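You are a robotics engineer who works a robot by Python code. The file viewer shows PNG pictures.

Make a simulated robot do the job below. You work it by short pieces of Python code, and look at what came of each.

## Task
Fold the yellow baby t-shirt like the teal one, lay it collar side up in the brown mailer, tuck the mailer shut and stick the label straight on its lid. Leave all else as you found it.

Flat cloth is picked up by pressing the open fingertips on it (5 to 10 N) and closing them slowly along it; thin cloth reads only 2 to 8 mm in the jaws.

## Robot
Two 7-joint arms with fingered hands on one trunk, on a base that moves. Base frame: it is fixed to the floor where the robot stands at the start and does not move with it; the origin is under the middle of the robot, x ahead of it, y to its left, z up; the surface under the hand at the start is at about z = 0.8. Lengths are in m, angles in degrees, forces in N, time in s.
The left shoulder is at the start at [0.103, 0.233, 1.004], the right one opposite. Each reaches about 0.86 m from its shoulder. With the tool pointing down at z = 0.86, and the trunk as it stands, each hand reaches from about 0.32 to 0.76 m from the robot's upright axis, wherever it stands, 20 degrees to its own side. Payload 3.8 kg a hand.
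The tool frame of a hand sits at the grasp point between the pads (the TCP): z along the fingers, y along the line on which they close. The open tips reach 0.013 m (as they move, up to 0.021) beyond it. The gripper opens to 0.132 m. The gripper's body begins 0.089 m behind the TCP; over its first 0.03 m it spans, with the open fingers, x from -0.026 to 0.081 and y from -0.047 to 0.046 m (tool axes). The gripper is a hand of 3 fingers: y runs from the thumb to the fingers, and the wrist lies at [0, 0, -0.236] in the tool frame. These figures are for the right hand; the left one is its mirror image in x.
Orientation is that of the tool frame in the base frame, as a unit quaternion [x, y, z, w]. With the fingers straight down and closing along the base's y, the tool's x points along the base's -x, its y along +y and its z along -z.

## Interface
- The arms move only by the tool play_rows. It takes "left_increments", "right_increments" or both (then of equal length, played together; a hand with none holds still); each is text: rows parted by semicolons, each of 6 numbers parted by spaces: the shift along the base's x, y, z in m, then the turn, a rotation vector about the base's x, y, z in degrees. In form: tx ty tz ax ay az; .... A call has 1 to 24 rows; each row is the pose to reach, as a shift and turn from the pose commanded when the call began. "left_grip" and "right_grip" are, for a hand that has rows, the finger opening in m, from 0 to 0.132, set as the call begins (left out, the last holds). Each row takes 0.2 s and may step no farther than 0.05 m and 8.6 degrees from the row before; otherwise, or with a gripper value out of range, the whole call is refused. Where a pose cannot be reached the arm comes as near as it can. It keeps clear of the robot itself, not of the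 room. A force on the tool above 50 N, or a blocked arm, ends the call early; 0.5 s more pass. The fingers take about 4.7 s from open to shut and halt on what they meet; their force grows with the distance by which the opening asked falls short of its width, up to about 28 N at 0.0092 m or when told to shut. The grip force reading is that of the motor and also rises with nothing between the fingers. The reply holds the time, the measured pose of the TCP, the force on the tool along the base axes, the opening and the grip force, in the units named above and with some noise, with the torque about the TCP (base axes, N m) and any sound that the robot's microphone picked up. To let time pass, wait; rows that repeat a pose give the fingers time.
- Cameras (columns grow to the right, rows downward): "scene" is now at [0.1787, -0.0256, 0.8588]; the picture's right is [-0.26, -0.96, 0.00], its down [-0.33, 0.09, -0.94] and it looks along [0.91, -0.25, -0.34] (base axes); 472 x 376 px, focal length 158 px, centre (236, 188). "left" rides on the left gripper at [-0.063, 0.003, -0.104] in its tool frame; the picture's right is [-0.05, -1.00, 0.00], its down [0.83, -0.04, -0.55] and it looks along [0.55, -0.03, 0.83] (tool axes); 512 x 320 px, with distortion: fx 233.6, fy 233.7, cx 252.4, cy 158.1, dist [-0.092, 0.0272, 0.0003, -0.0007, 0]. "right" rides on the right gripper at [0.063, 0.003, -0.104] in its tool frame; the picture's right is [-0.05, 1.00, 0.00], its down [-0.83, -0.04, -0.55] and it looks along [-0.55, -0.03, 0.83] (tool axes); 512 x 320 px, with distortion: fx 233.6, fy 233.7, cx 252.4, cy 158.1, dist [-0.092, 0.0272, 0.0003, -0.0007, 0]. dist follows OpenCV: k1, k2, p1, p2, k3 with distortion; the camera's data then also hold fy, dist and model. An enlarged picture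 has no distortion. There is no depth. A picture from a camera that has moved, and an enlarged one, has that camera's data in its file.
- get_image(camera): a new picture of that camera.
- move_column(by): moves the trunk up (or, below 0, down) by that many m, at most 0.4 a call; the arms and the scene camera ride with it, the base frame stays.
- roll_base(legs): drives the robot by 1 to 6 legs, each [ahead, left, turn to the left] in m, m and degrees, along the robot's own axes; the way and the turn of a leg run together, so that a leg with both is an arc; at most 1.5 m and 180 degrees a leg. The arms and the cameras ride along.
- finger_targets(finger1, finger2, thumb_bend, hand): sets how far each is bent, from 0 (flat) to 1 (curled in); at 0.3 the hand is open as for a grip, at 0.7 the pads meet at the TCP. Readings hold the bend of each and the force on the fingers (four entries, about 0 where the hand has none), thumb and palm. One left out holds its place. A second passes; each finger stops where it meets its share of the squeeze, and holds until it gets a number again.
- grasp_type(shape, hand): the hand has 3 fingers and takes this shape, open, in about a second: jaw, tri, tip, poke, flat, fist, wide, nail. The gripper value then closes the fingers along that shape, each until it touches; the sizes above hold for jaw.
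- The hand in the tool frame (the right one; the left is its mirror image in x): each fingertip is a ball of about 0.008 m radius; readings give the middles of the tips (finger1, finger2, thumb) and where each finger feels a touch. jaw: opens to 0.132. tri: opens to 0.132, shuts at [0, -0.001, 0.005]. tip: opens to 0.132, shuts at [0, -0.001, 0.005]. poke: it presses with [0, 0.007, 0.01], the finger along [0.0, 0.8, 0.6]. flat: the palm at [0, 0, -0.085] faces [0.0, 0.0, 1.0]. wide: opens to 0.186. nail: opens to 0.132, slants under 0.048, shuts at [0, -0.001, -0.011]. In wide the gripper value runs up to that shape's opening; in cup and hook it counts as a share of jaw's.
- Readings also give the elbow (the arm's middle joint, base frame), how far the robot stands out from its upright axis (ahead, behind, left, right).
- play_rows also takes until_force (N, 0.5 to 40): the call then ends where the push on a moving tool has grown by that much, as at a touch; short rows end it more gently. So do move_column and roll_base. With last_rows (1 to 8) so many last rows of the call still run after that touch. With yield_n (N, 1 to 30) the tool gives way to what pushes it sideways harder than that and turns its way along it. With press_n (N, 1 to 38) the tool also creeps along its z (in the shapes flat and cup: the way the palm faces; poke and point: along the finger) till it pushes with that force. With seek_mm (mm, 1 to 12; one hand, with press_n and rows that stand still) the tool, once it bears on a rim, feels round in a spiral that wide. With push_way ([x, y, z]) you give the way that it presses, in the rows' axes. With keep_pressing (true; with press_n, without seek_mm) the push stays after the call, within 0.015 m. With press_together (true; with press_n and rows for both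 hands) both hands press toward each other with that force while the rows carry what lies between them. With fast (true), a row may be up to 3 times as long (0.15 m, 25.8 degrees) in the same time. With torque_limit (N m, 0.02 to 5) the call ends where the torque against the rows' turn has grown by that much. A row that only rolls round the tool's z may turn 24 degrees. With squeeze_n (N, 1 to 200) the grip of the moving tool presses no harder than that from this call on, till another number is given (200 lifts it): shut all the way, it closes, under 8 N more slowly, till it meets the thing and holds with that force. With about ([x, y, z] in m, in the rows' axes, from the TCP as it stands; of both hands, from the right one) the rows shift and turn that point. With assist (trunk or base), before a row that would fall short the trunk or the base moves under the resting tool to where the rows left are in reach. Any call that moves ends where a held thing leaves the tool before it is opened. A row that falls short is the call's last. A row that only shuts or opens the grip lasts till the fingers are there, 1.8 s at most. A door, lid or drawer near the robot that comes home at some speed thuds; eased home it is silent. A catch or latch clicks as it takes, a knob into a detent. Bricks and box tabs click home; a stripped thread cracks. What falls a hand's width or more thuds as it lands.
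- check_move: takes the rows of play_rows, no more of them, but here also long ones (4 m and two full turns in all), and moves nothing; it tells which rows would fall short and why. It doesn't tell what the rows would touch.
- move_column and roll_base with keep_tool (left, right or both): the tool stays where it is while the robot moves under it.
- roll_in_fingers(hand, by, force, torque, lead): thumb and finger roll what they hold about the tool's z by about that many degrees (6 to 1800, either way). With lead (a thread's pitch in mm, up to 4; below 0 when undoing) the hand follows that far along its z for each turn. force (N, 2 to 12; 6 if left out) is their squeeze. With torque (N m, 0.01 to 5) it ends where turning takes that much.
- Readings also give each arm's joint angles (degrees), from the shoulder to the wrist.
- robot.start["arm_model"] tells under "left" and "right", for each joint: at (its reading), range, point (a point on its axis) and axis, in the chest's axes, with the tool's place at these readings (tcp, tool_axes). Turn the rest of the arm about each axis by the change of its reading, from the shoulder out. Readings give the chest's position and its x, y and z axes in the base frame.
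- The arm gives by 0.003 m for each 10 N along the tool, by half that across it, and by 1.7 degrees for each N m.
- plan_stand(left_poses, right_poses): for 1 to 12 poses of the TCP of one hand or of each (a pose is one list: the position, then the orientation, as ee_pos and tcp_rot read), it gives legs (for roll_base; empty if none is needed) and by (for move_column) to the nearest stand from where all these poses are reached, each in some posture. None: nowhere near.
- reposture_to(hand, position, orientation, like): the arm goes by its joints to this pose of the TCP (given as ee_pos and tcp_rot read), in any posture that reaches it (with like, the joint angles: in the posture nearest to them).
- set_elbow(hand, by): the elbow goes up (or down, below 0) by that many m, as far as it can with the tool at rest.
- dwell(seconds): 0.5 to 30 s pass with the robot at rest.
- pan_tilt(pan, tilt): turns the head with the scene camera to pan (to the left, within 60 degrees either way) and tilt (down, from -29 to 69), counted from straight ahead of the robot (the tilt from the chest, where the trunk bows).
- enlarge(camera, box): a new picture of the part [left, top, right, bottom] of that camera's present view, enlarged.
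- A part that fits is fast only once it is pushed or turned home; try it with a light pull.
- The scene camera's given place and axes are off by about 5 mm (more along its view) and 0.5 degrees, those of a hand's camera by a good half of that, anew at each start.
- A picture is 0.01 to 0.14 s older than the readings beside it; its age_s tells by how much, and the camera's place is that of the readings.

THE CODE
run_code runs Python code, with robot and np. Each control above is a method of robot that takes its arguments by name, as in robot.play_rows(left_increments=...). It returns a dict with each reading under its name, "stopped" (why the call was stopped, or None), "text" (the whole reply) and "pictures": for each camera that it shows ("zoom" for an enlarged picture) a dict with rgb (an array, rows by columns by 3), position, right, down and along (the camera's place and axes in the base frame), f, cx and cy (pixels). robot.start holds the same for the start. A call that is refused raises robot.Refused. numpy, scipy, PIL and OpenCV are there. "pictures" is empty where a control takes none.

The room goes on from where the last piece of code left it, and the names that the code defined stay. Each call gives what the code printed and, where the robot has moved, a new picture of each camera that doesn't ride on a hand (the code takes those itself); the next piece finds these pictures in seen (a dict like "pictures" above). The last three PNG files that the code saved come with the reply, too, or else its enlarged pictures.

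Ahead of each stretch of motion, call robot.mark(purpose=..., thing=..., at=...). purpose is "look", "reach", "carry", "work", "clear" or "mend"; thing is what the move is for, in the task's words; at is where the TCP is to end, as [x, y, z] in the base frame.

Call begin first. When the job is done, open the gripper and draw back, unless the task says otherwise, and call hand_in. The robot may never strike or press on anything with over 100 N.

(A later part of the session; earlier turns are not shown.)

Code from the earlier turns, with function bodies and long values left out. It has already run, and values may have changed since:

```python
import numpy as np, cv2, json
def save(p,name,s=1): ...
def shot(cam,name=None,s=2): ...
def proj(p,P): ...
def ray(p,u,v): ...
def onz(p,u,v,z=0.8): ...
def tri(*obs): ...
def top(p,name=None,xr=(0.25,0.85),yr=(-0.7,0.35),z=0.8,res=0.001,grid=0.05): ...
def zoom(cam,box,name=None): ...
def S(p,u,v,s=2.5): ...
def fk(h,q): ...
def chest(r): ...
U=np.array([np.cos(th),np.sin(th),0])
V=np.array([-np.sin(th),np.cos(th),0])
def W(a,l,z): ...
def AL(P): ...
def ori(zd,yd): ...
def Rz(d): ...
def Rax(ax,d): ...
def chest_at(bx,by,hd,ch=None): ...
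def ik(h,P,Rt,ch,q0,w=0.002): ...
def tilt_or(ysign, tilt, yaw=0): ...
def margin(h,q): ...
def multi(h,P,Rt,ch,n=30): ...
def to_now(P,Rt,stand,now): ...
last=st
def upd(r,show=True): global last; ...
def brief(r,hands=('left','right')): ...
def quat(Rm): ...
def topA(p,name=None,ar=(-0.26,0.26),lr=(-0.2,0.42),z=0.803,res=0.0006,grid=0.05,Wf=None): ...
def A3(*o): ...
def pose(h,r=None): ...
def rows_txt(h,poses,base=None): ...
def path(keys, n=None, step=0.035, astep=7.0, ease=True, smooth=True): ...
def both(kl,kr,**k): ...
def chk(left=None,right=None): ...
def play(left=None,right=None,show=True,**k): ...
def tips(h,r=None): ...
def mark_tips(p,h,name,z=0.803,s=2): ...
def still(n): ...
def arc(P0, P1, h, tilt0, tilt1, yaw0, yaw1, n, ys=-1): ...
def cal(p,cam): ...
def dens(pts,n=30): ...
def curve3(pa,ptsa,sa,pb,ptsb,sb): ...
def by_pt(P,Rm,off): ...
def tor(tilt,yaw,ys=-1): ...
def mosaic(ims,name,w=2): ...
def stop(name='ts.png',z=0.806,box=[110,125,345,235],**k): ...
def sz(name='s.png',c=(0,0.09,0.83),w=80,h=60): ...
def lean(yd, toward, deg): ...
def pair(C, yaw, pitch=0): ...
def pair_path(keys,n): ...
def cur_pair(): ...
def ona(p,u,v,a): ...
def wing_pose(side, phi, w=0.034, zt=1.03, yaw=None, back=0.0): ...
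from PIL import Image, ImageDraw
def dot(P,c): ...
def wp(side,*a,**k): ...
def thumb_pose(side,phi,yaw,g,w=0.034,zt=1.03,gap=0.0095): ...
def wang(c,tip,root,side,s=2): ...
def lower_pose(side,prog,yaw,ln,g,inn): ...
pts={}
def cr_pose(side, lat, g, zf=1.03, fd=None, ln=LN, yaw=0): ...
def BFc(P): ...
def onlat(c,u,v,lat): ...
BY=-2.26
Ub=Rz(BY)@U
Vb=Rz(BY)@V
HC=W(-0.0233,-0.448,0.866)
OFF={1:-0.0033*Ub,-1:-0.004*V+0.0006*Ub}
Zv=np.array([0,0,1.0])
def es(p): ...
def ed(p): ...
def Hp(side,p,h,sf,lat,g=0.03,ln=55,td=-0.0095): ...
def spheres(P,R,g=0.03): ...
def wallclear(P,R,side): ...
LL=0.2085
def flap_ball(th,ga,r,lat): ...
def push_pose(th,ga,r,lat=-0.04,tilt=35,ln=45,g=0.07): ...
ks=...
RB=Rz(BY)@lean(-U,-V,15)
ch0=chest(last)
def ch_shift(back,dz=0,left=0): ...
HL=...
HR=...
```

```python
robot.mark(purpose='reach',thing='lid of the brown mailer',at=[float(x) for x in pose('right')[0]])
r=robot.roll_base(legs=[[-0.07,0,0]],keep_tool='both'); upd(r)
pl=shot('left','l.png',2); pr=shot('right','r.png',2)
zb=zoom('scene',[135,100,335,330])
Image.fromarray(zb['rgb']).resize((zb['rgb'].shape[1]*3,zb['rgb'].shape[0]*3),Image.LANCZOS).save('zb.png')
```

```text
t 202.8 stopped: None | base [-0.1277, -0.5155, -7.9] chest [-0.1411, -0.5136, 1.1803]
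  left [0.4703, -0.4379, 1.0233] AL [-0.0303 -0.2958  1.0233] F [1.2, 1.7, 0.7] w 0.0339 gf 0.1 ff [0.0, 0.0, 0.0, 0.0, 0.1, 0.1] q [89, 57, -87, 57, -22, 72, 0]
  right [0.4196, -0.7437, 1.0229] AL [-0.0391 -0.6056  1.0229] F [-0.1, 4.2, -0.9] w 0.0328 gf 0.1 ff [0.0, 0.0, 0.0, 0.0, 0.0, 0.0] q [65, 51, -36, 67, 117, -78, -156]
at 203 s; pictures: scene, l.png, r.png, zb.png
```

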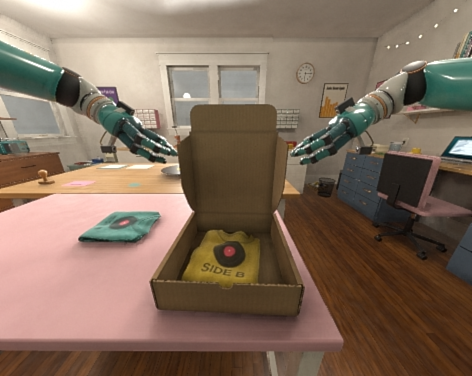

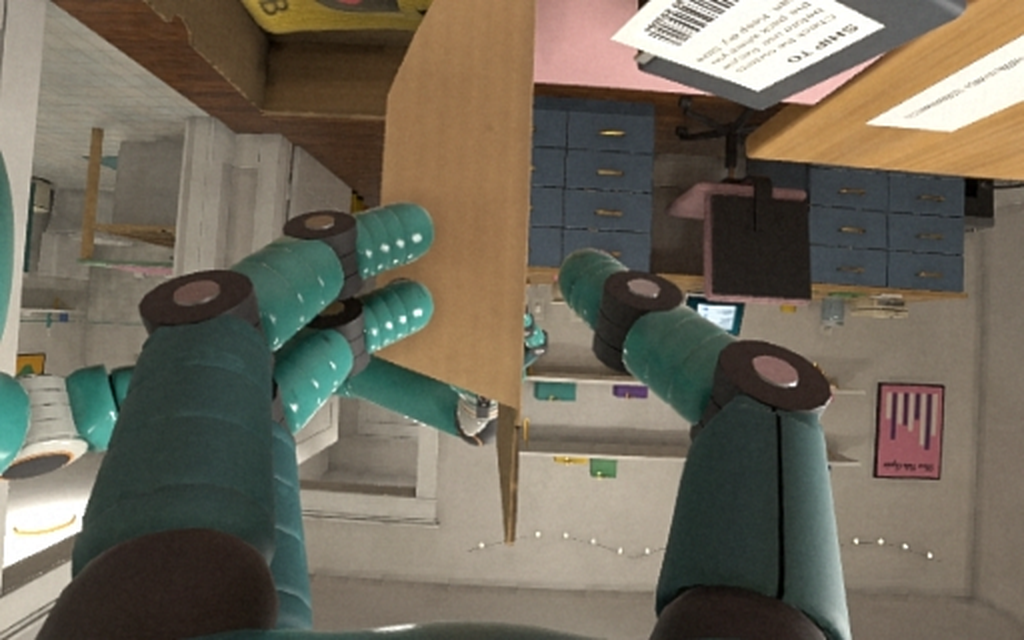

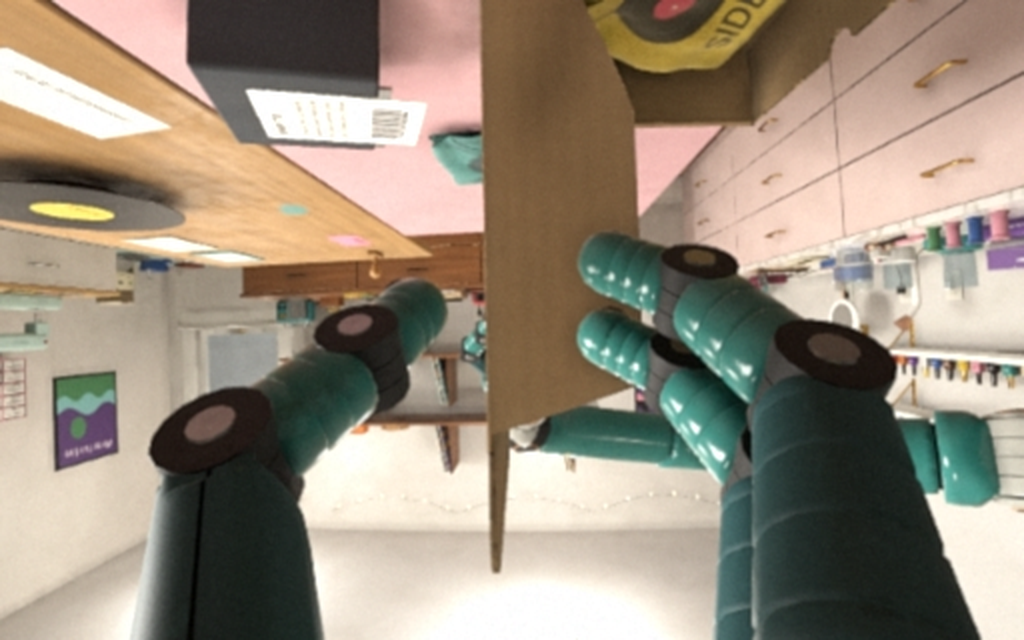

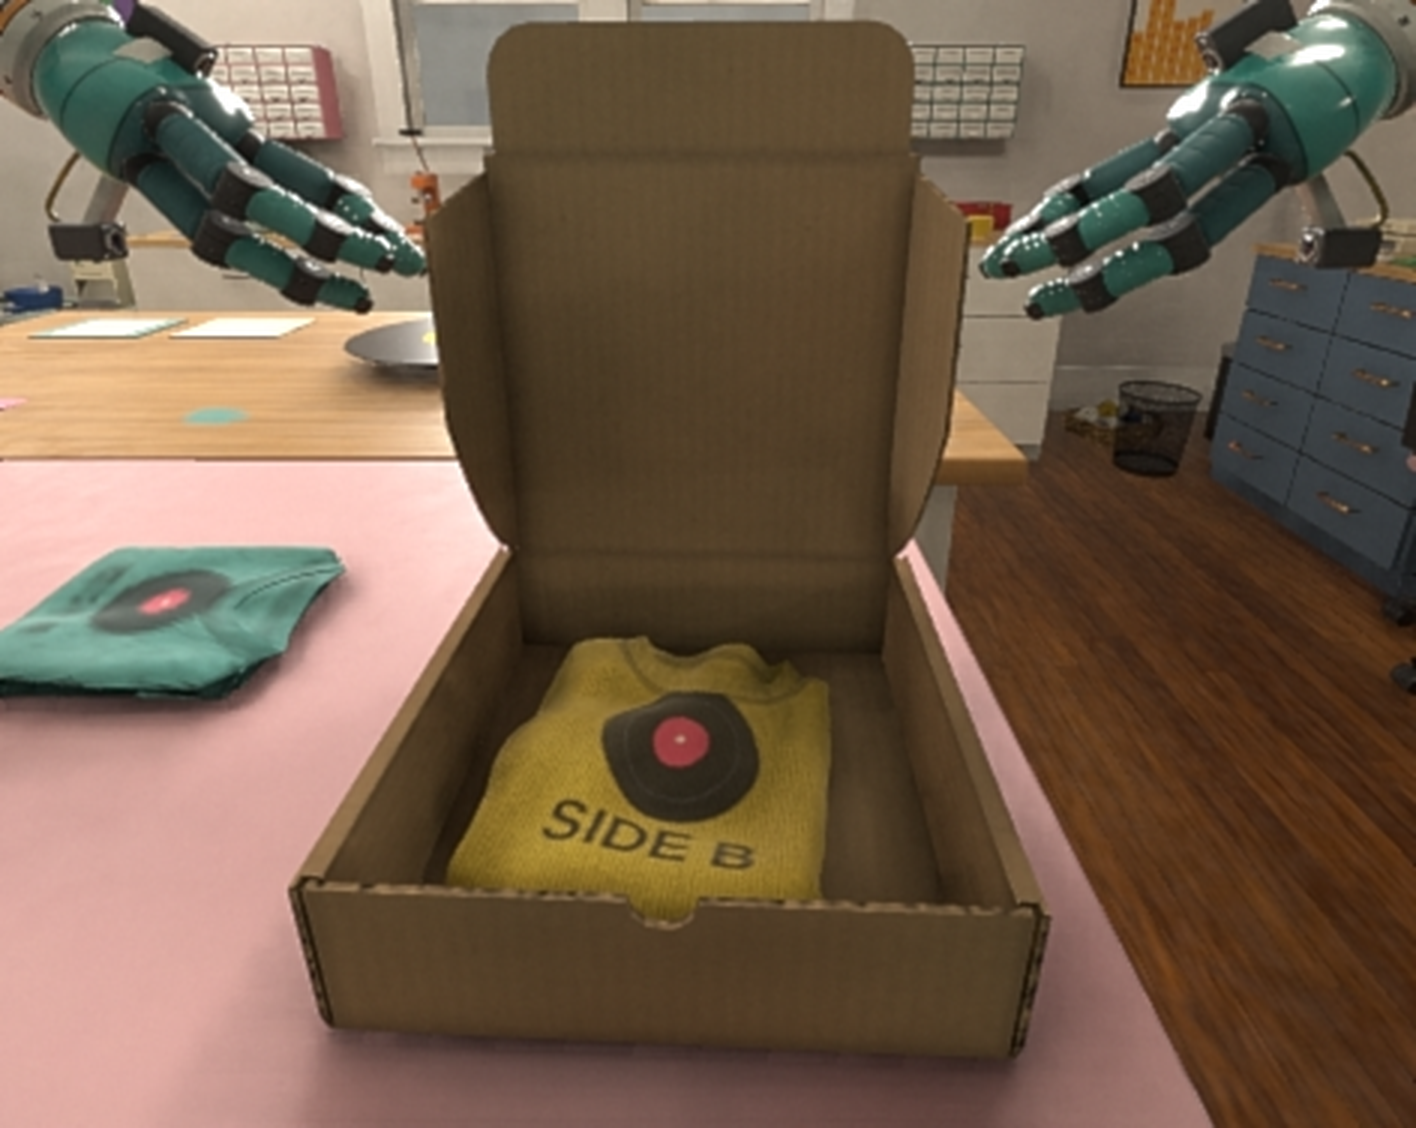

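```python
seq=[(0,0,0.166,0.135,-0.013),(0,0,0.169,0.124,-0.013),(0,0,0.171,0.112,-0.0125),(0,0,0.172,0.101,-0.012),(0,0,0.172,0.092,-0.0115),(0,0,0.171,0.087,-0.0105),
     (1.5,1,0.169,0.085,-0.0095),(4,3,0.167,0.085,-0.0095),(7.5,5,0.165,0.085,-0.0095),(11.5,7.5,0.163,0.085,-0.0095),(15.5,10,0.162,0.085,-0.0095),(19,12,0.161,0.085,-0.0095),(21,13,0.1605,0.085,-0.0095)]
rl=[Hp(1,p,h,s,l,td=t) for p,h,s,l,t in seq]; rr=[Hp(-1,p,h,s,l,td=t) for p,h,s,l,t in seq]
robot.mark(purpose='work',thing='lid of the brown mailer',at=[float(x) for x in rr[-1][0]])
r=play(left=rl,right=rr,left_grip=0.03,right_grip=0.03)
pl=shot('left','l.png',2); pr=shot('right','r.png',2)
zb=zoom('scene',[135,100,335,330])
Image.fromarray(zb['rgb']).resize((zb['rgb'].shape[1]*3,zb['rgb'].shape[0]*3),Image.LANCZOS).save('zb.png')
```

```text
t 205.8 stopped: None | base [-0.1278, -0.5155, -7.9] chest [-0.1409, -0.5138, 1.1799]
  left [0.4041, -0.4828, 1.002] AL [-0.0898 -0.3492  1.002 ] F [2.4, 2.0, 2.7] w 0.0302 gf 0.1 ff [0.1, 1.5, 0.0, 0.0, 2.9, 0.0] q [85, 68, -85, 90, -28, 43, -2]
  right [0.3737, -0.677, 1.0021] AL [-0.0936 -0.5458  1.0021] F [-0.7, 2.9, 1.0] w 0.0299 gf 0.1 ff [0.1, 1.7, 0.0, 0.0, 1.8, 0.1] q [55, 55, -35, 95, 107, -59, -150]
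  > left joints allow a turn about the tool's z of: [190.0, -220.0]
  > right joints allow a turn about the tool's z of: [360.0, -20.0]
at 206 s; pictures: scene, l.png, r.png, zb.png
```

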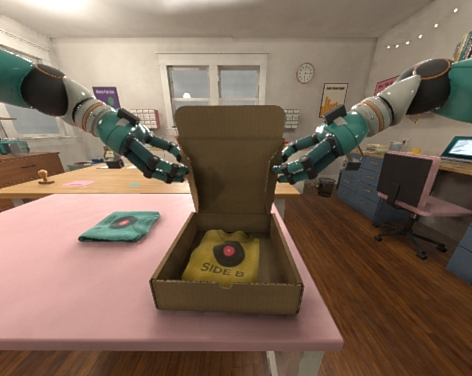

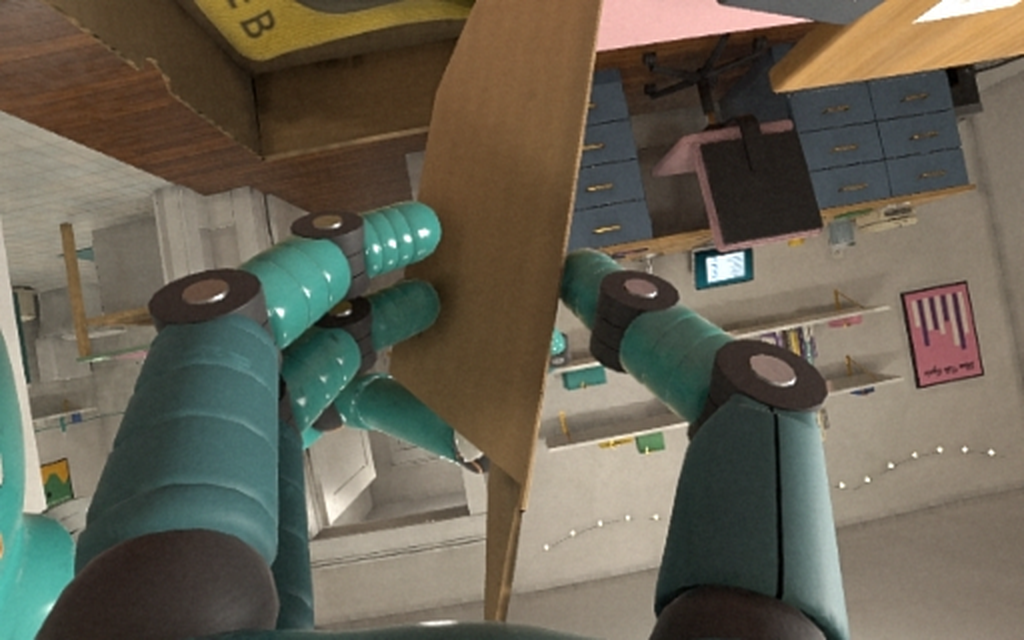

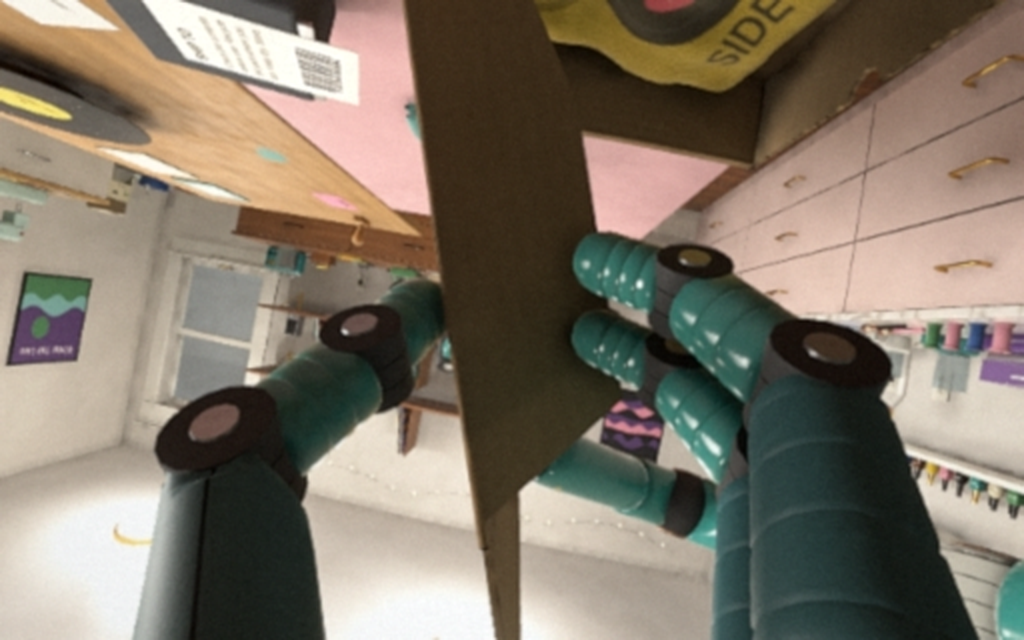

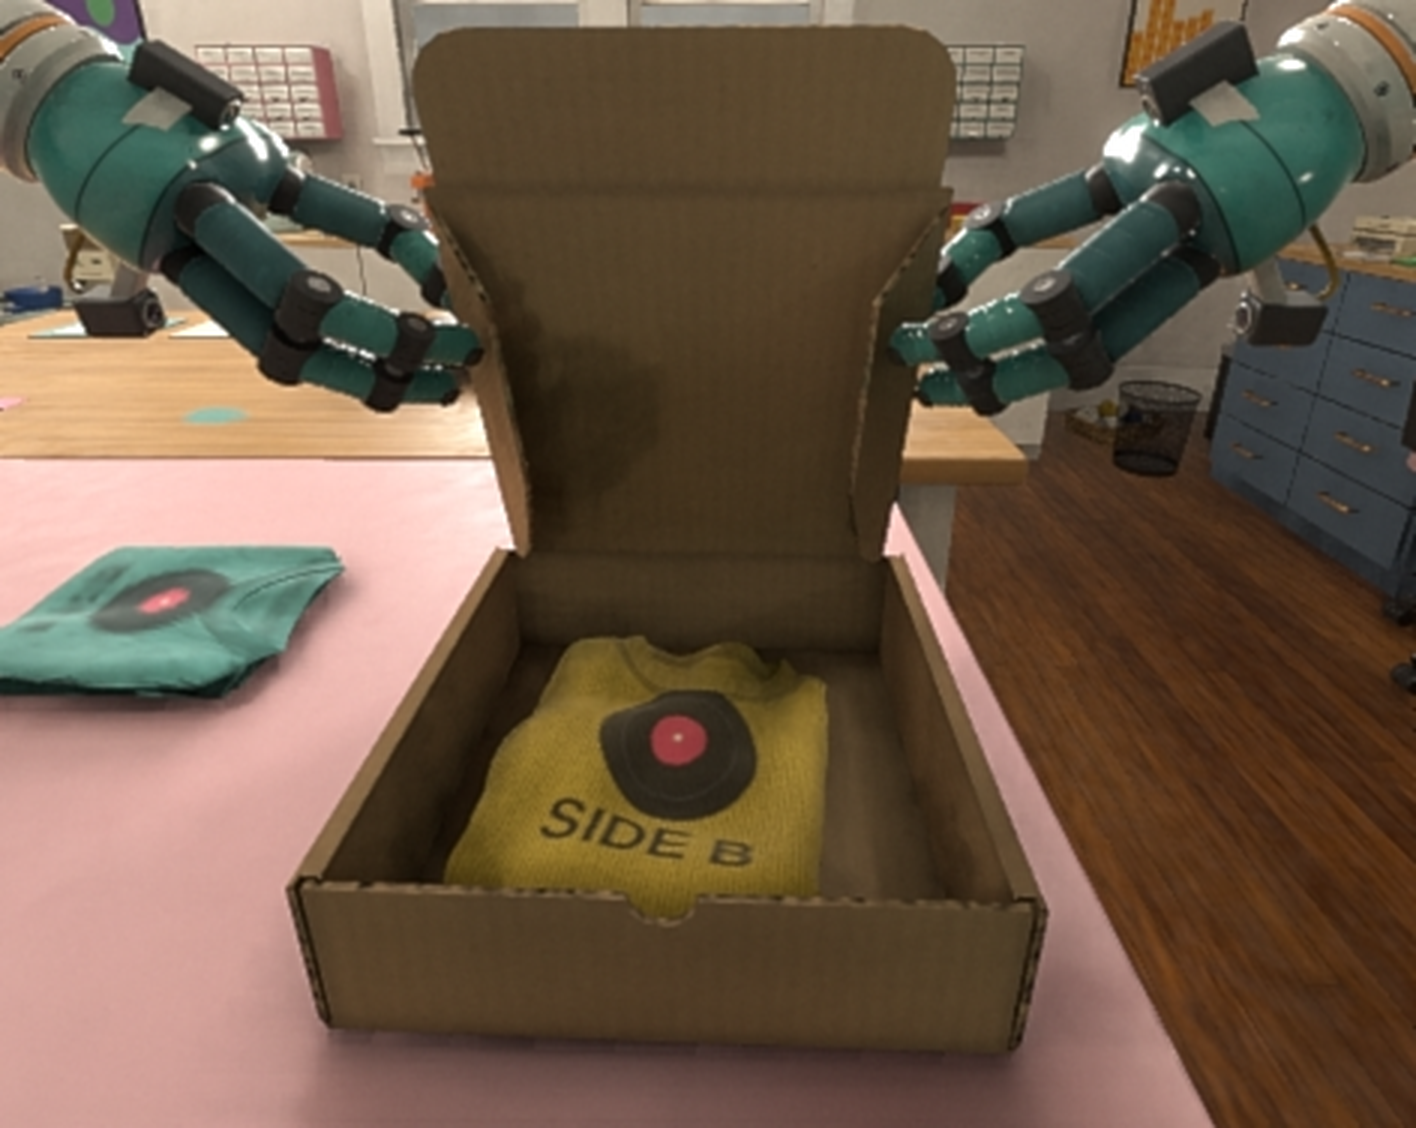

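```python
ps_=[23,27,32,37,42,47,52,56.5,60,62]
seq=[(p,13+(p-21)*(32-13)/41,0.1605-(p-21)*0.004/41,0.085) for p in ps_]
rl=[Hp(1,*s) for s in seq]; rr=[Hp(-1,*s) for s in seq]
print(wallclear(*rl[-1],1))
robot.mark(purpose='work',thing='lid of the brown mailer',at=[float(x) for x in rr[-1][0]])
r=play(left=rl,right=rr)
pl=shot('left','l.png',2); pr=shot('right','r.png',2)
zb=zoom('scene',[125,130,345,330])
Image.fromarray(zb['rgb']).resize((zb['rgb'].shape[1]*3,zb['rgb'].shape[0]*3),Image.LANCZOS).save('zb.png')
```

```text
0.018163994958248508
t 208.2 stopped: None | base [-0.1278, -0.5155, -7.9] chest [-0.1416, -0.5137, 1.1801]
  left [0.3442, -0.4718, 0.9235] AL [-0.1507 -0.3465  0.9235] F [0.3, 2.6, 5.0] w 0.0287 gf 0.0 ff [0.0, 2.3, 0.0, 0.0, 5.1, 0.1] q [66, 74, -79, 110, -36, 18, -22]
  right [0.3139, -0.666, 0.9218] AL [-0.1543 -0.543   0.9218] F [-1.0, 1.1, -0.9] w 0.0293 gf 0.1 ff [0.0, 2.3, 0.0, 0.0, 2.0, 0.0] q [36, 59, -37, 114, 88, -37, -158]
  > left joints allow a turn about the tool's z of: [180.0, -280.0]
  > right joints allow a turn about the tool's z of: [330.0, -10.0]
at 209 s; pictures: scene, l.png, r.png, zb.png
```

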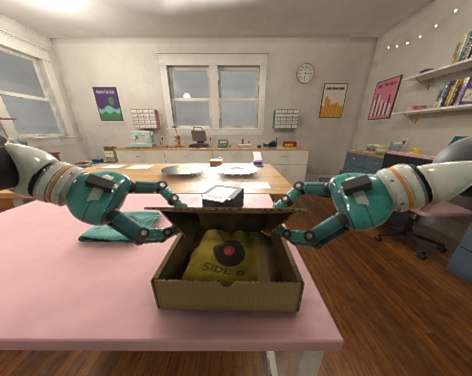

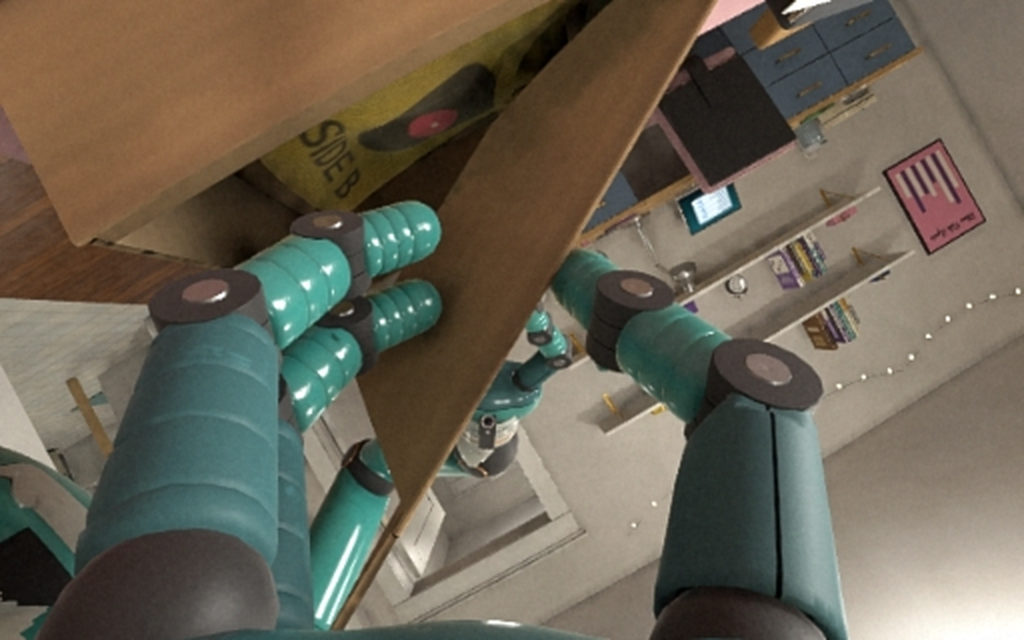

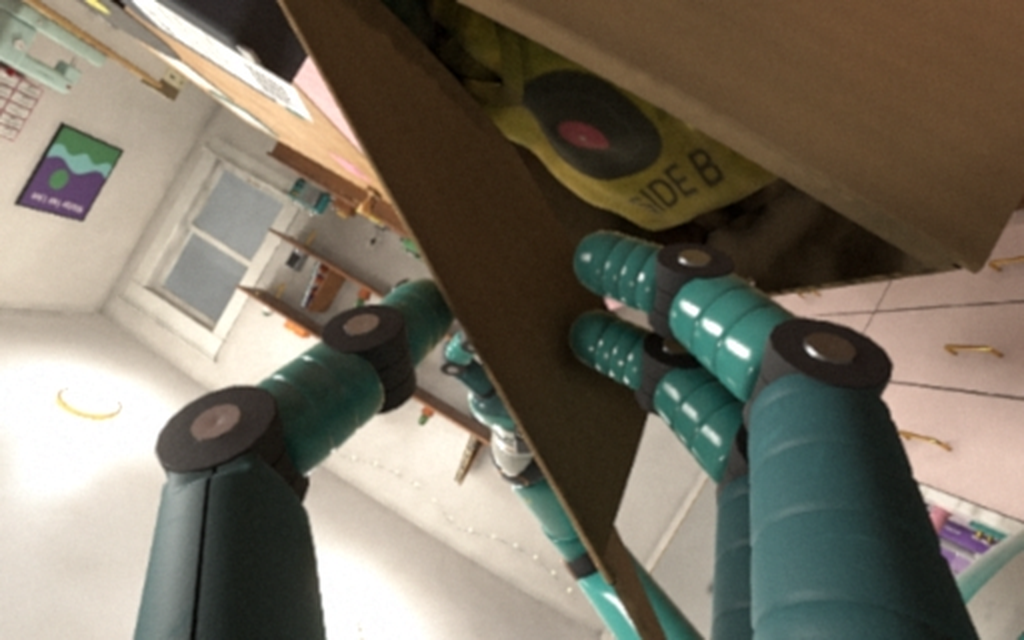

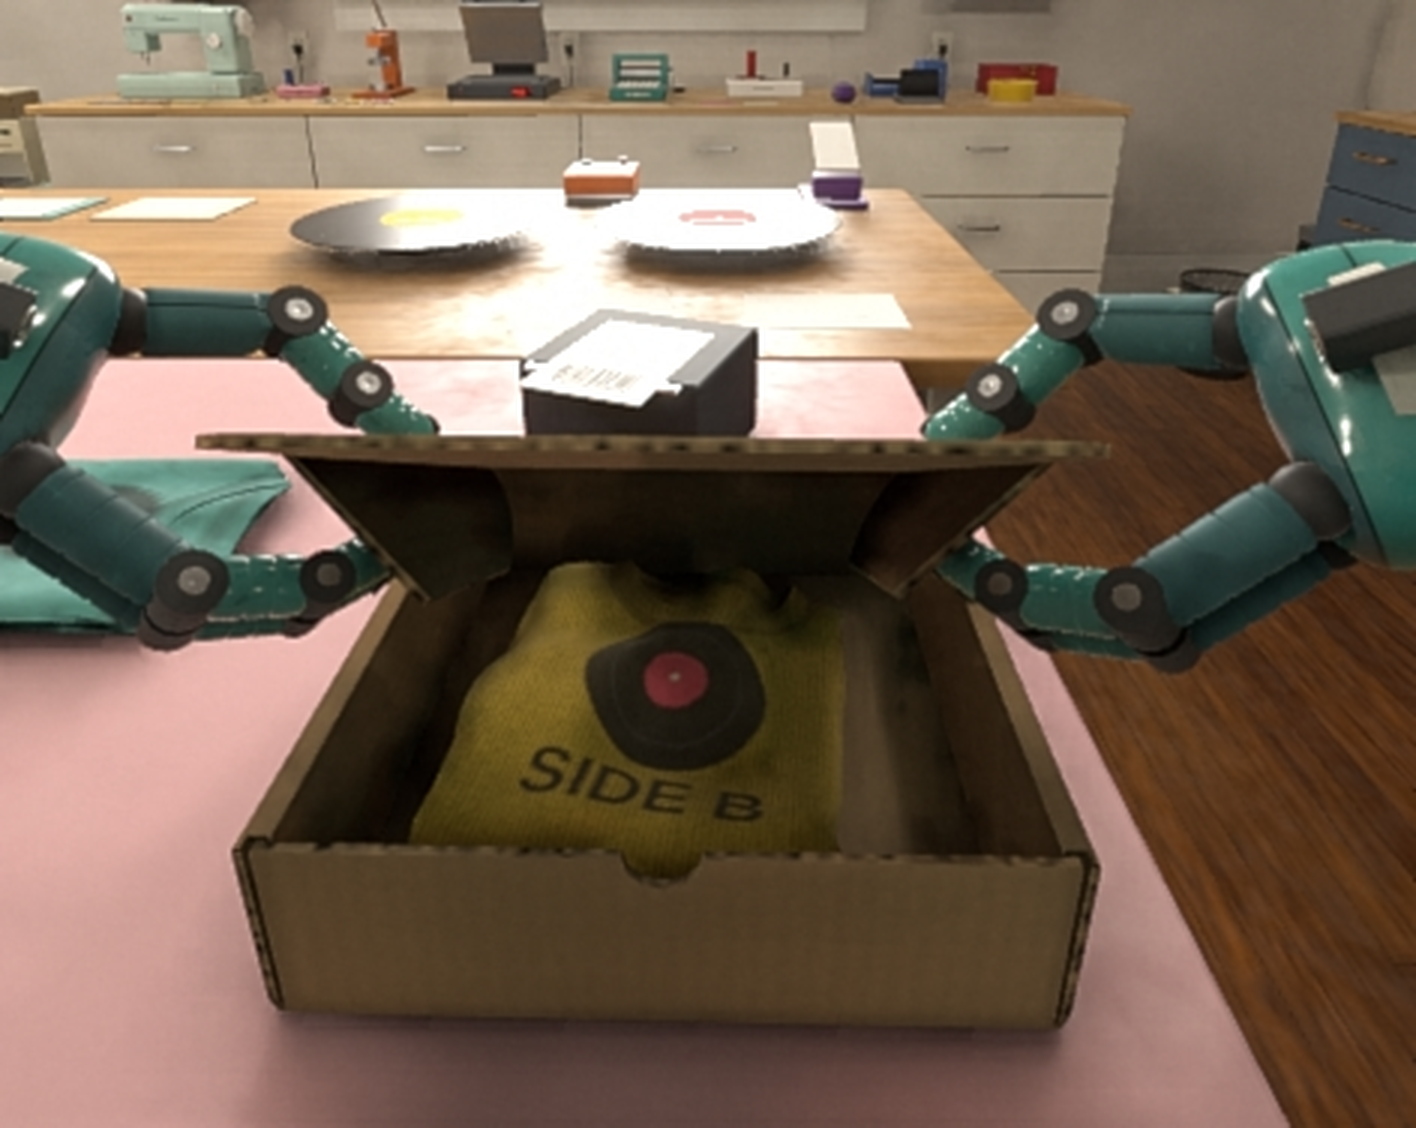

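```python
def box_clear(c,rad):
    b=BFc(c); dx=max(-0.002-b[0],b[0]-0.214,0); dy=max(abs(b[1])-0.115,0); dz=max(b[2]-0.868,0)
    return np.sqrt(dx*dx+dy*dy+dz*dz)-rad
def cam_sph(P,R,side):
    s=-side
    return [(P+R@np.array([s*0.068,0,-0.112]),0.016),(P+R@np.array([s*0.08,0,-0.13]),0.016)]
def lid_dist(c,rad,p,smax=0.264):
    d=c-HC; s=d@es(p); dd=d@ed(p); la=abs(d@Vb)
    return np.sqrt(max(s-smax,0)**2+max(la-0.104,0)**2+max(-dd-0.0015,dd-0.053*(s<0.2),0)**2)-rad
PLN=38
def push_pose(th,ga,r,lat=-0.02,tilt=35,ln=PLN,g=0.07,gap=0.0):
    R=Rax(Vb,-tilt)@Rz(BY)@lean(-U,V,ln)
    sx=-np.sign(R[:,0]@Vb)*0.012
    n=-Ub*np.sin(np.radians(ga))+Zv*np.cos(np.radians(ga))
    return flap_ball(th,ga,r,lat)+gap*n+OFF[-1]-R@np.array([sx,g/2+0.008,0.005]),R
out1=[Hp(-1,62,32,0.157,l,g=0.036,td=-0.0155) for l in (0.09,0.103,0.12,0.136)]
K2=push_pose(28,-28,0.01,lat=-0.158,ln=50,gap=-0.015)
K3=push_pose(28,-28,0.036,lat=-0.125,ln=45,gap=0.022)
K4=push_pose(28,-28,0.045,lat=-0.06,ln=40,gap=0.026)
K5=push_pose(28,-28,0.046,gap=0.012)
out2=path([out1[-1],K2,K3,K4,K5],n=11)
for P,R in out2:
    sp=spheres(P-OFF[-1],R,0.07)
    print(np.round(AL(P),3),round(min(lid_dist(c,r_,62) for c,r_ in sp),3),round(min(box_clear(c,r_) for c,r_ in sp),3))
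t=chk(None,out1+out2+[push_pose(28,10,0.04),push_pose(28,40,0.0365),push_pose(18,92,0.03),push_pose(8,92,0.03)])
P,R=push_pose(8,92,0.03); print([round(box_clear(c,r_),3) for c,r_ in cam_sph(P,R,-1)])
```

```text
[-0.167 -0.596  0.941] 0.026 0.046
[-0.181 -0.598  0.959] 0.036 0.061
[-0.192 -0.599  0.979] 0.032 0.077
[-0.196 -0.599  1.   ] 0.031 0.095
[-0.197 -0.588  1.024] 0.026 0.113
[-0.2   -0.567  1.042] 0.02 0.127
[-0.201 -0.545  1.047] 0.011 0.13
[-0.202 -0.518  1.05 ] 0.012 0.134
[-0.204 -0.495  1.05 ] 0.011 0.135
[-0.207 -0.475  1.046] 0.006 0.13
[-0.209 -0.458  1.038] -0.001 0.124
every row is in reach
right fingertips at the last pose, as now bent (base frame): [[0.258, -0.578, 0.876], [0.253, -0.558, 0.888], [0.293, -0.576, 0.91]]
[np.float64(0.057), np.float64(0.071)]
at 209 s; pictures: scene
```

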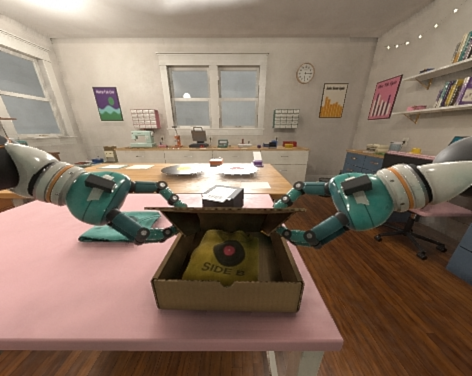

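```python
def spheres(P,R,g=0.03):
    t=g/2+0.008; f=g/0.132
    kn=0.054+0.016*f; mj=t+(0.018-0.02*f); mz=-0.008-0.008*f
    o=[]
    for x in (0.012,-0.012):
        o+=[(P+R@np.array([x,t,0.005]),0.008),(P+R@np.array([x,mj,mz]),0.011),(P+R@np.array([x,(mj+kn)/2,(mz-0.04)/2]),0.011),(P+R@np.array([x,kn,-0.04]),0.013)]
    return o
K2=push_pose(28,-28,0.015,lat=-0.158,ln=50,gap=-0.012,tilt=20)
K3=push_pose(28,-28,0.036,lat=-0.125,ln=45,gap=0.022,tilt=10)
K4=push_pose(28,-28,0.044,lat=-0.06,ln=40,gap=0.026,tilt=2)
K5=push_pose(28,-28,0.045,gap=0.012,tilt=0)
out2=path([out1[-1],K2,K3,K4,K5],n=11)
for P,R in out2:
    sp=spheres(P-OFF[-1],R,0.07)+[(P-OFF[-1]+R@np.array([0,-0.044,0.004]),0.008)]
    print(np.round(AL(P),3),round(min(lid_dist(c,r_,62) for c,r_ in sp),3),round(min(box_clear(c,r_) for c,r_ in sp+cam_sph(P,R,-1)),3))
t=chk(None,out1+out2+[push_pose(28,10,0.043,tilt=20),push_pose(28,40,0.04),push_pose(18,92,0.033),push_pose(8,92,0.033)])
```

```text
[-0.167 -0.596  0.942] 0.027 0.049
[-0.179 -0.598  0.961] 0.033 0.067
[-0.188 -0.599  0.98 ] 0.03 0.086
[-0.191 -0.599  0.998] 0.032 0.105
[-0.19  -0.586  1.017] 0.032 0.122
[-0.188 -0.566  1.028] 0.029 0.133
[-0.187 -0.543  1.029] 0.024 0.136
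[-0.187 -0.517  1.029] 0.026 0.138
[-0.189 -0.494  1.029] 0.025 0.14
[-0.192 -0.475  1.023] 0.019 0.135
[-0.194 -0.459  1.015] 0.012 0.128
every row is in reach
right fingertips at the last pose, as now bent (base frame): [[0.258, -0.578, 0.873], [0.253, -0.558, 0.885], [0.293, -0.576, 0.907]]
at 209 s; pictures: scene
```

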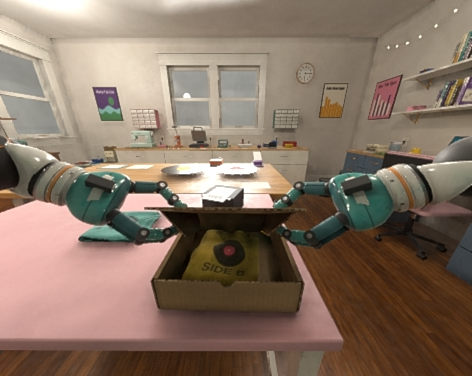

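```python
robot.mark(purpose='reach',thing='tuck flap of the mailer',at=[float(x) for x in out2[-1][0]])
r=play(right=out1,right_grip=0.036)
if r['stopped'] is None:
    r=play(right=out2,right_grip=0.07)
pl=shot('left','l.png',2); pr=shot('right','r.png',2)
zb=zoom('scene',[125,130,345,330])
Image.fromarray(zb['rgb']).resize((zb['rgb'].shape[1]*3,zb['rgb'].shape[0]*3),Image.LANCZOS).save('zb.png')
```

```text
t 209.8 stopped: None | base [-0.1278, -0.5155, -7.9] chest [-0.1414, -0.5137, 1.1801]
  left [0.3443, -0.4725, 0.9228] AL [-0.1505 -0.3471  0.9228] F [0.3, 0.9, 3.5] w 0.0296 gf 0.1 ff [0.0, 1.8, 0.0, 0.0, 3.6, 0.1] q [66, 74, -80, 110, -36, 18, -22]
  right [0.3085, -0.7163, 0.9251] AL [-0.1529 -0.5935  0.9251] F [-0.2, 3.2, -0.6] w 0.0357 gf 0.0 ff [0.0, 0.0, 0.0, 0.1, 0.1, 0.1] q [30, 63, -31, 111, 101, -40, -170]
  > right joints allow a turn about the tool's z of: [360.0, 0.0]
t 212.5 stopped: None | base [-0.1278, -0.5155, -7.9] chest [-0.1418, -0.5134, 1.1806]
  left [0.3445, -0.4722, 0.9223] AL [-0.1503 -0.3468  0.9223] F [1.1, 1.4, 2.9] w 0.031 gf 0.2 ff [0.0, 2.1, 0.0, 0.0, 3.0, 0.0] q [66, 73, -79, 110, -36, 18, -22]
  right [0.286, -0.577, 1.0151] AL [-0.1941 -0.4586  1.0151] F [-0.4, 3.6, -0.9] w 0.0693 gf 0.1 ff [0.0, 0.0, 0.1, 0.0, 0.1, 0.1] q [71, 51, -49, 112, 94, -68, -107]
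  > right joints allow a turn about the tool's z of: [280.0, -60.0]
at 213 s; pictures: scene, l.png, r.png, zb.png
```

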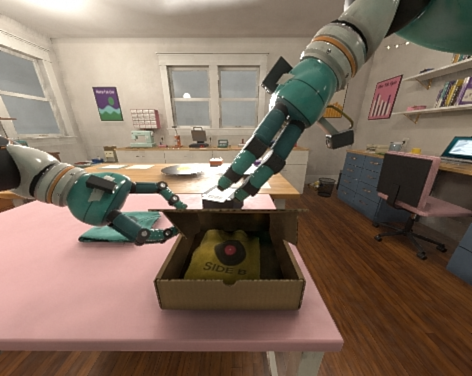

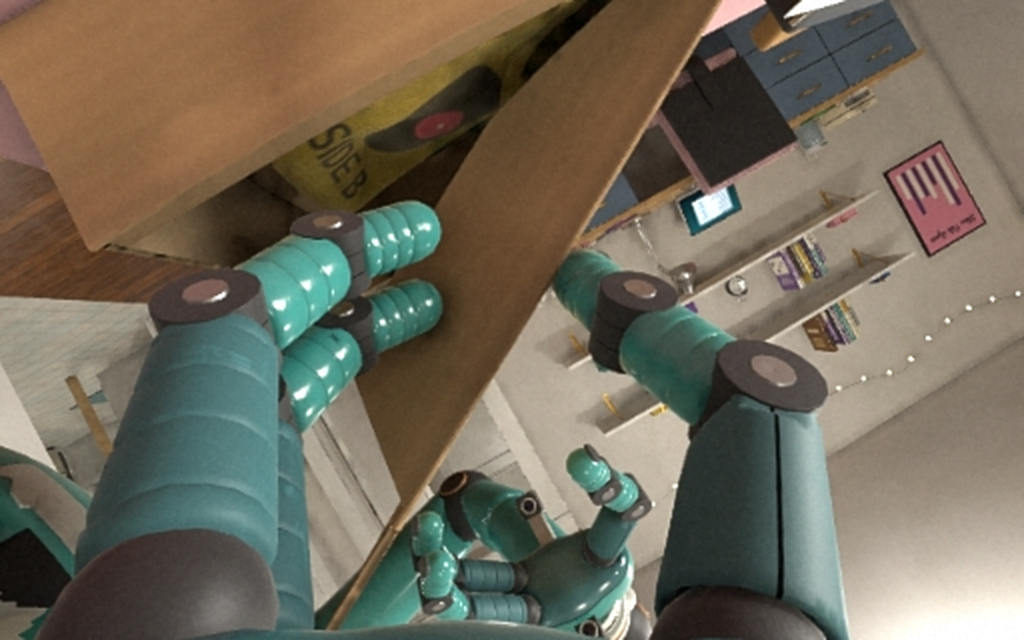

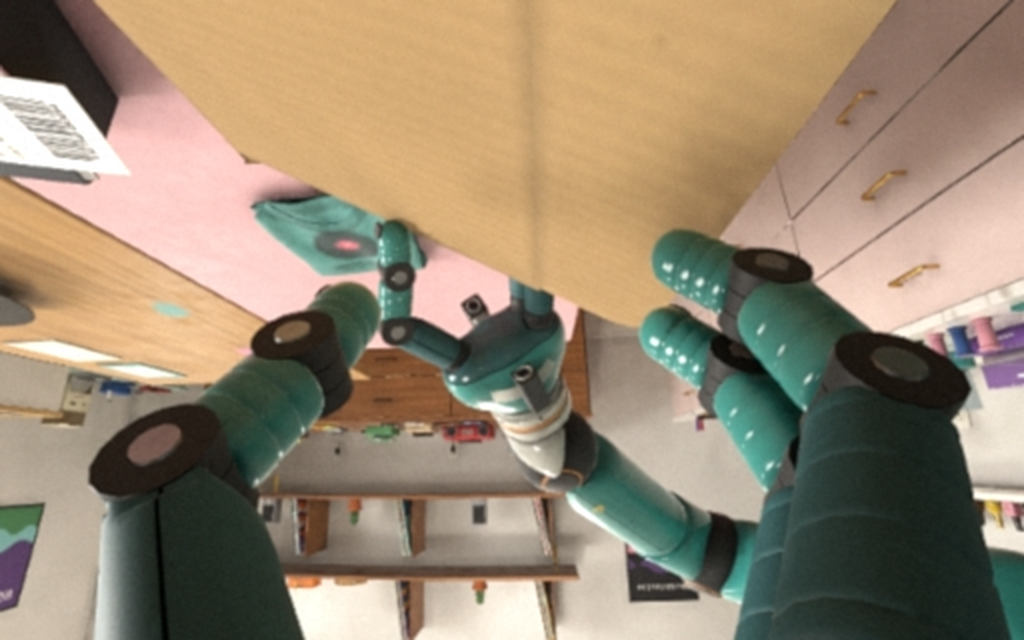

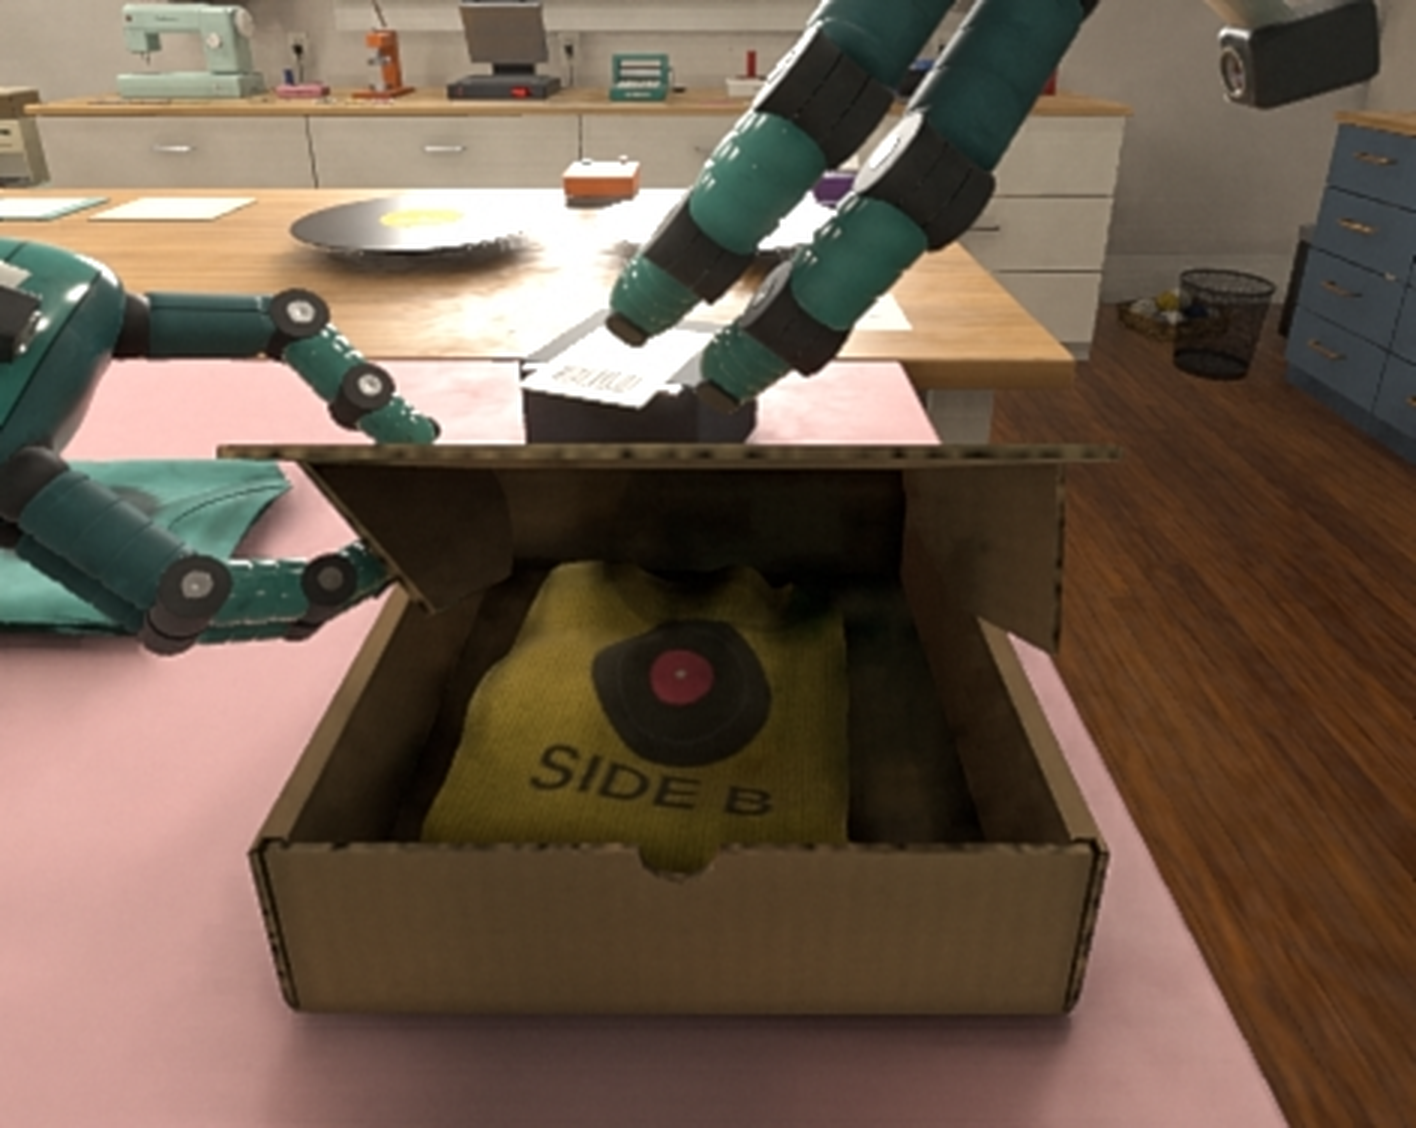

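```python
cr=cal(pr,'right'); cl=cal(pl,'left')
for nm,(u,v,zz) in dict(FLb=(287,1004,0.80),FRb=(1078,1008,0.80),FLt=(250,851,0.864),FRt=(1109,853,0.864),notch=(679,848,0.864)).items():
    pts[nm]=AL(onz(zb,u/3,v/3,zz)); print(nm,np.round(pts[nm],4))
d=pts['FLt']-pts['FRt']; print('yaw',np.degrees(np.arctan2(-d[0],d[1])),np.linalg.norm(d))
d=pts['FLb']-pts['FRb']; print('yaw',np.degrees(np.arctan2(-d[0],d[1])),np.linalg.norm(d))
# flap on the right camera: intersect with the lid plane for several lid angles
def onplane(c,u,v,P0,n):
    o,dv=ray(c,u,v); return o+dv*((P0-o)@n)/(dv@n)
for p in (61,62,63,64):
    P0=HC-0.0015*ed(p)
    out_=[]
    for u,v in ((522,10),(535,200),(890,5),(730,222),(541,290),(247,158)):
        Q=onplane(cr,u/2,v/2,P0,ed(p)); out_.append((round(float((Q-HC)@es(p)),4),round(float((Q-HC)@Vb),3)))
    print(p,out_)
for p in (61,62,63,64):
    print(p,[np.round(proj(zb,HC+0.264*es(p)+s*0.08*Vb)[0]*3) for s in (1,-1)])
print('tips',[(round(float((np.array(t)-HC)@es(62)),4),round(float((np.array(t)-HC)@ed(62)),4),round(float((np.array(t)-HC)@Vb),4)) for t in tips('right')])
print([np.round(proj(zb,np.array(t))[0]*3) for t in tips('right')])
```

```text
FLb [-0.2292 -0.328   0.8   ]
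FRb [-0.2302 -0.5608  0.8   ]
FLt [-0.2315 -0.3296  0.864 ]
FRt [-0.2321 -0.5594  0.864 ]
notch [-0.2306 -0.4445  0.864 ]
yaw -0.1363118814791244 0.22979202485971006
yaw -0.26125802085146405 0.2328330897865624
61 [(0.2016, -0.065), (0.2057, 0.004), (0.2603, -0.086), (0.2618, -0.025), (0.2106, 0.082), (0.0178, 0.085)]
62 [(0.1998, -0.062), (0.2041, 0.01), (0.2614, -0.083), (0.263, -0.019), (0.2091, 0.092), (0.0169, 0.086)]
63 [(0.1981, -0.059), (0.2026, 0.017), (0.2626, -0.08), (0.2643, -0.013), (0.2078, 0.101), (0.0161, 0.087)]
64 [(0.1965, -0.056), (0.2011, 0.023), (0.2639, -0.078), (0.2657, -0.006), (0.2065, 0.111), (0.0154, 0.088)]
61 [array([233., 453.]), array([1054.,  468.])]
62 [array([231., 476.]), array([1055.,  493.])]
63 [array([229., 500.]), array([1056.,  518.])]
64 [array([227., 524.]), array([1057.,  543.])]
tips [(0.2523, -0.0215, -0.024), (0.2598, -0.0332, -0.005), (0.1797, -0.0691, -0.015)]
[array([760., 380.]), array([668., 318.]), array([728., 239.])]
at 213 s; pictures: none, as the robot has not moved
```

```python
BY=-0.2; Ub=Rz(BY)@U; Vb=Rz(BY)@V
HC=W(-0.018,-0.4452,0.866)
for p in (60,61,62,63):
    P0=HC-0.0015*ed(p)
    out_=[]
    for u,v in ((522,10),(535,200),(890,5),(730,222),(541,290),(247,158)):
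        Q=onplane(cr,u/2,v/2,P0,ed(p)); out_.append((round(float((Q-HC)@es(p)),4),round(float((Q-HC)@Vb),3)))
    print(p,out_,[np.round(proj(zb,HC+0.264*es(p)+s*0.08*Vb)[0]*3) for s in (1,-1)])
print('tips',[(round(float((np.array(t)-HC)@es(61)),4),round(float((np.array(t)-HC)@ed(61)),4),round(float((np.array(t)-HC)@Vb),4)) for t in tips('right')])
for (u,v),t in zip(((735,372),(643,305)),tips('right')):
    a=AL(np.array(t)); print(np.round(ona(zb,u/3,v/3,a[0])-a,4))
print('left tips',[(round(float((np.array(t)-HC)@es(61)),4),round(float((np.array(t)-HC)@ed(61)),4),round(float((np.array(t)-HC)@Vb),4)) for t in tips('left')])
```

```text
60 [(0.2122, -0.068), (0.2134, -0.003), (0.2657, -0.086), (0.2655, -0.031), (0.215, 0.072), (0.0244, 0.079)] [array([268., 424.]), array([1066.,  425.])]
61 [(0.2101, -0.064), (0.2114, 0.004), (0.2666, -0.083), (0.2665, -0.024), (0.2131, 0.082), (0.023, 0.08)] [array([266., 447.]), array([1068.,  449.])]
62 [(0.2081, -0.061), (0.2095, 0.01), (0.2677, -0.08), (0.2675, -0.017), (0.2112, 0.093), (0.0218, 0.081)] [array([265., 471.]), array([1069.,  472.])]
63 [(0.2062, -0.058), (0.2077, 0.017), (0.2688, -0.077), (0.2686, -0.011), (0.2094, 0.103), (0.0208, 0.082)] [array([263., 494.]), array([1070.,  496.])]
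tips [(0.2579, -0.0142, -0.0191), (0.265, -0.0261, -0.0001), (0.1859, -0.0632, -0.0133)]
[0.     0.0053 0.0019]
[0.     0.005  0.0028]
left tips [(0.1434, 0.0415, 0.1016), (0.1619, 0.0318, 0.088), (0.13, -0.0047, 0.0936)]
at 213 s; pictures: none, as the robot has not moved
```

```python
OFF[-1]=-0.005*V-0.002*Ub-0.002*Zv
TH0=28.7
gs=[-28.7,-24,-16,-7,2,11,20,28,35,40,42]
rr=[push_pose(TH0,g,0.044-0.0045*(g+28.7)/70.7,lat=-0.014,tilt=35*(g+28.7)/70.7) for g in gs]
print(np.round(AL(rr[0][0]),4),np.round(AL(pose('right')[0]),4))
robot.mark(purpose='work',thing='tuck flap of the mailer',at=[float(x) for x in rr[-1][0]])
r=play(right=rr)
pl=shot('left','l.png',2); pr=shot('right','r.png',2)
zb=zoom('scene',[125,130,345,330])
Image.fromarray(zb['rgb']).resize((zb['rgb'].shape[1]*3,zb['rgb'].shape[0]*3),Image.LANCZOS).save('zb.png')
```

```text
[-0.1939 -0.4572  1.0049] [-0.1941 -0.4586  1.0151]
t 215.0 stopped: None | base [-0.1278, -0.5155, -7.9] chest [-0.1414, -0.5135, 1.1805]
  left [0.345, -0.4722, 0.9216] AL [-0.1498 -0.3467  0.9216] F [1.5, 1.8, 0.4] w 0.0299 gf 0.0 ff [0.0, 0.8, 0.0, 0.0, 0.0, 0.1] q [66, 73, -80, 110, -36, 18, -22]
  right [0.2702, -0.5736, 0.9787] AL [-0.2102 -0.4574  0.9787] F [-0.5, 2.1, 0.6] w 0.0693 gf 0.1 ff [1.4, 0.1, 0.0, 0.0, 0.0, 0.1] q [60, 54, -55, 136, 45, -60, -98]
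  > right joints allow a turn about the tool's z of: [240.0, -190.0]
at 215 s; pictures: scene, l.png, r.png, zb.png
```

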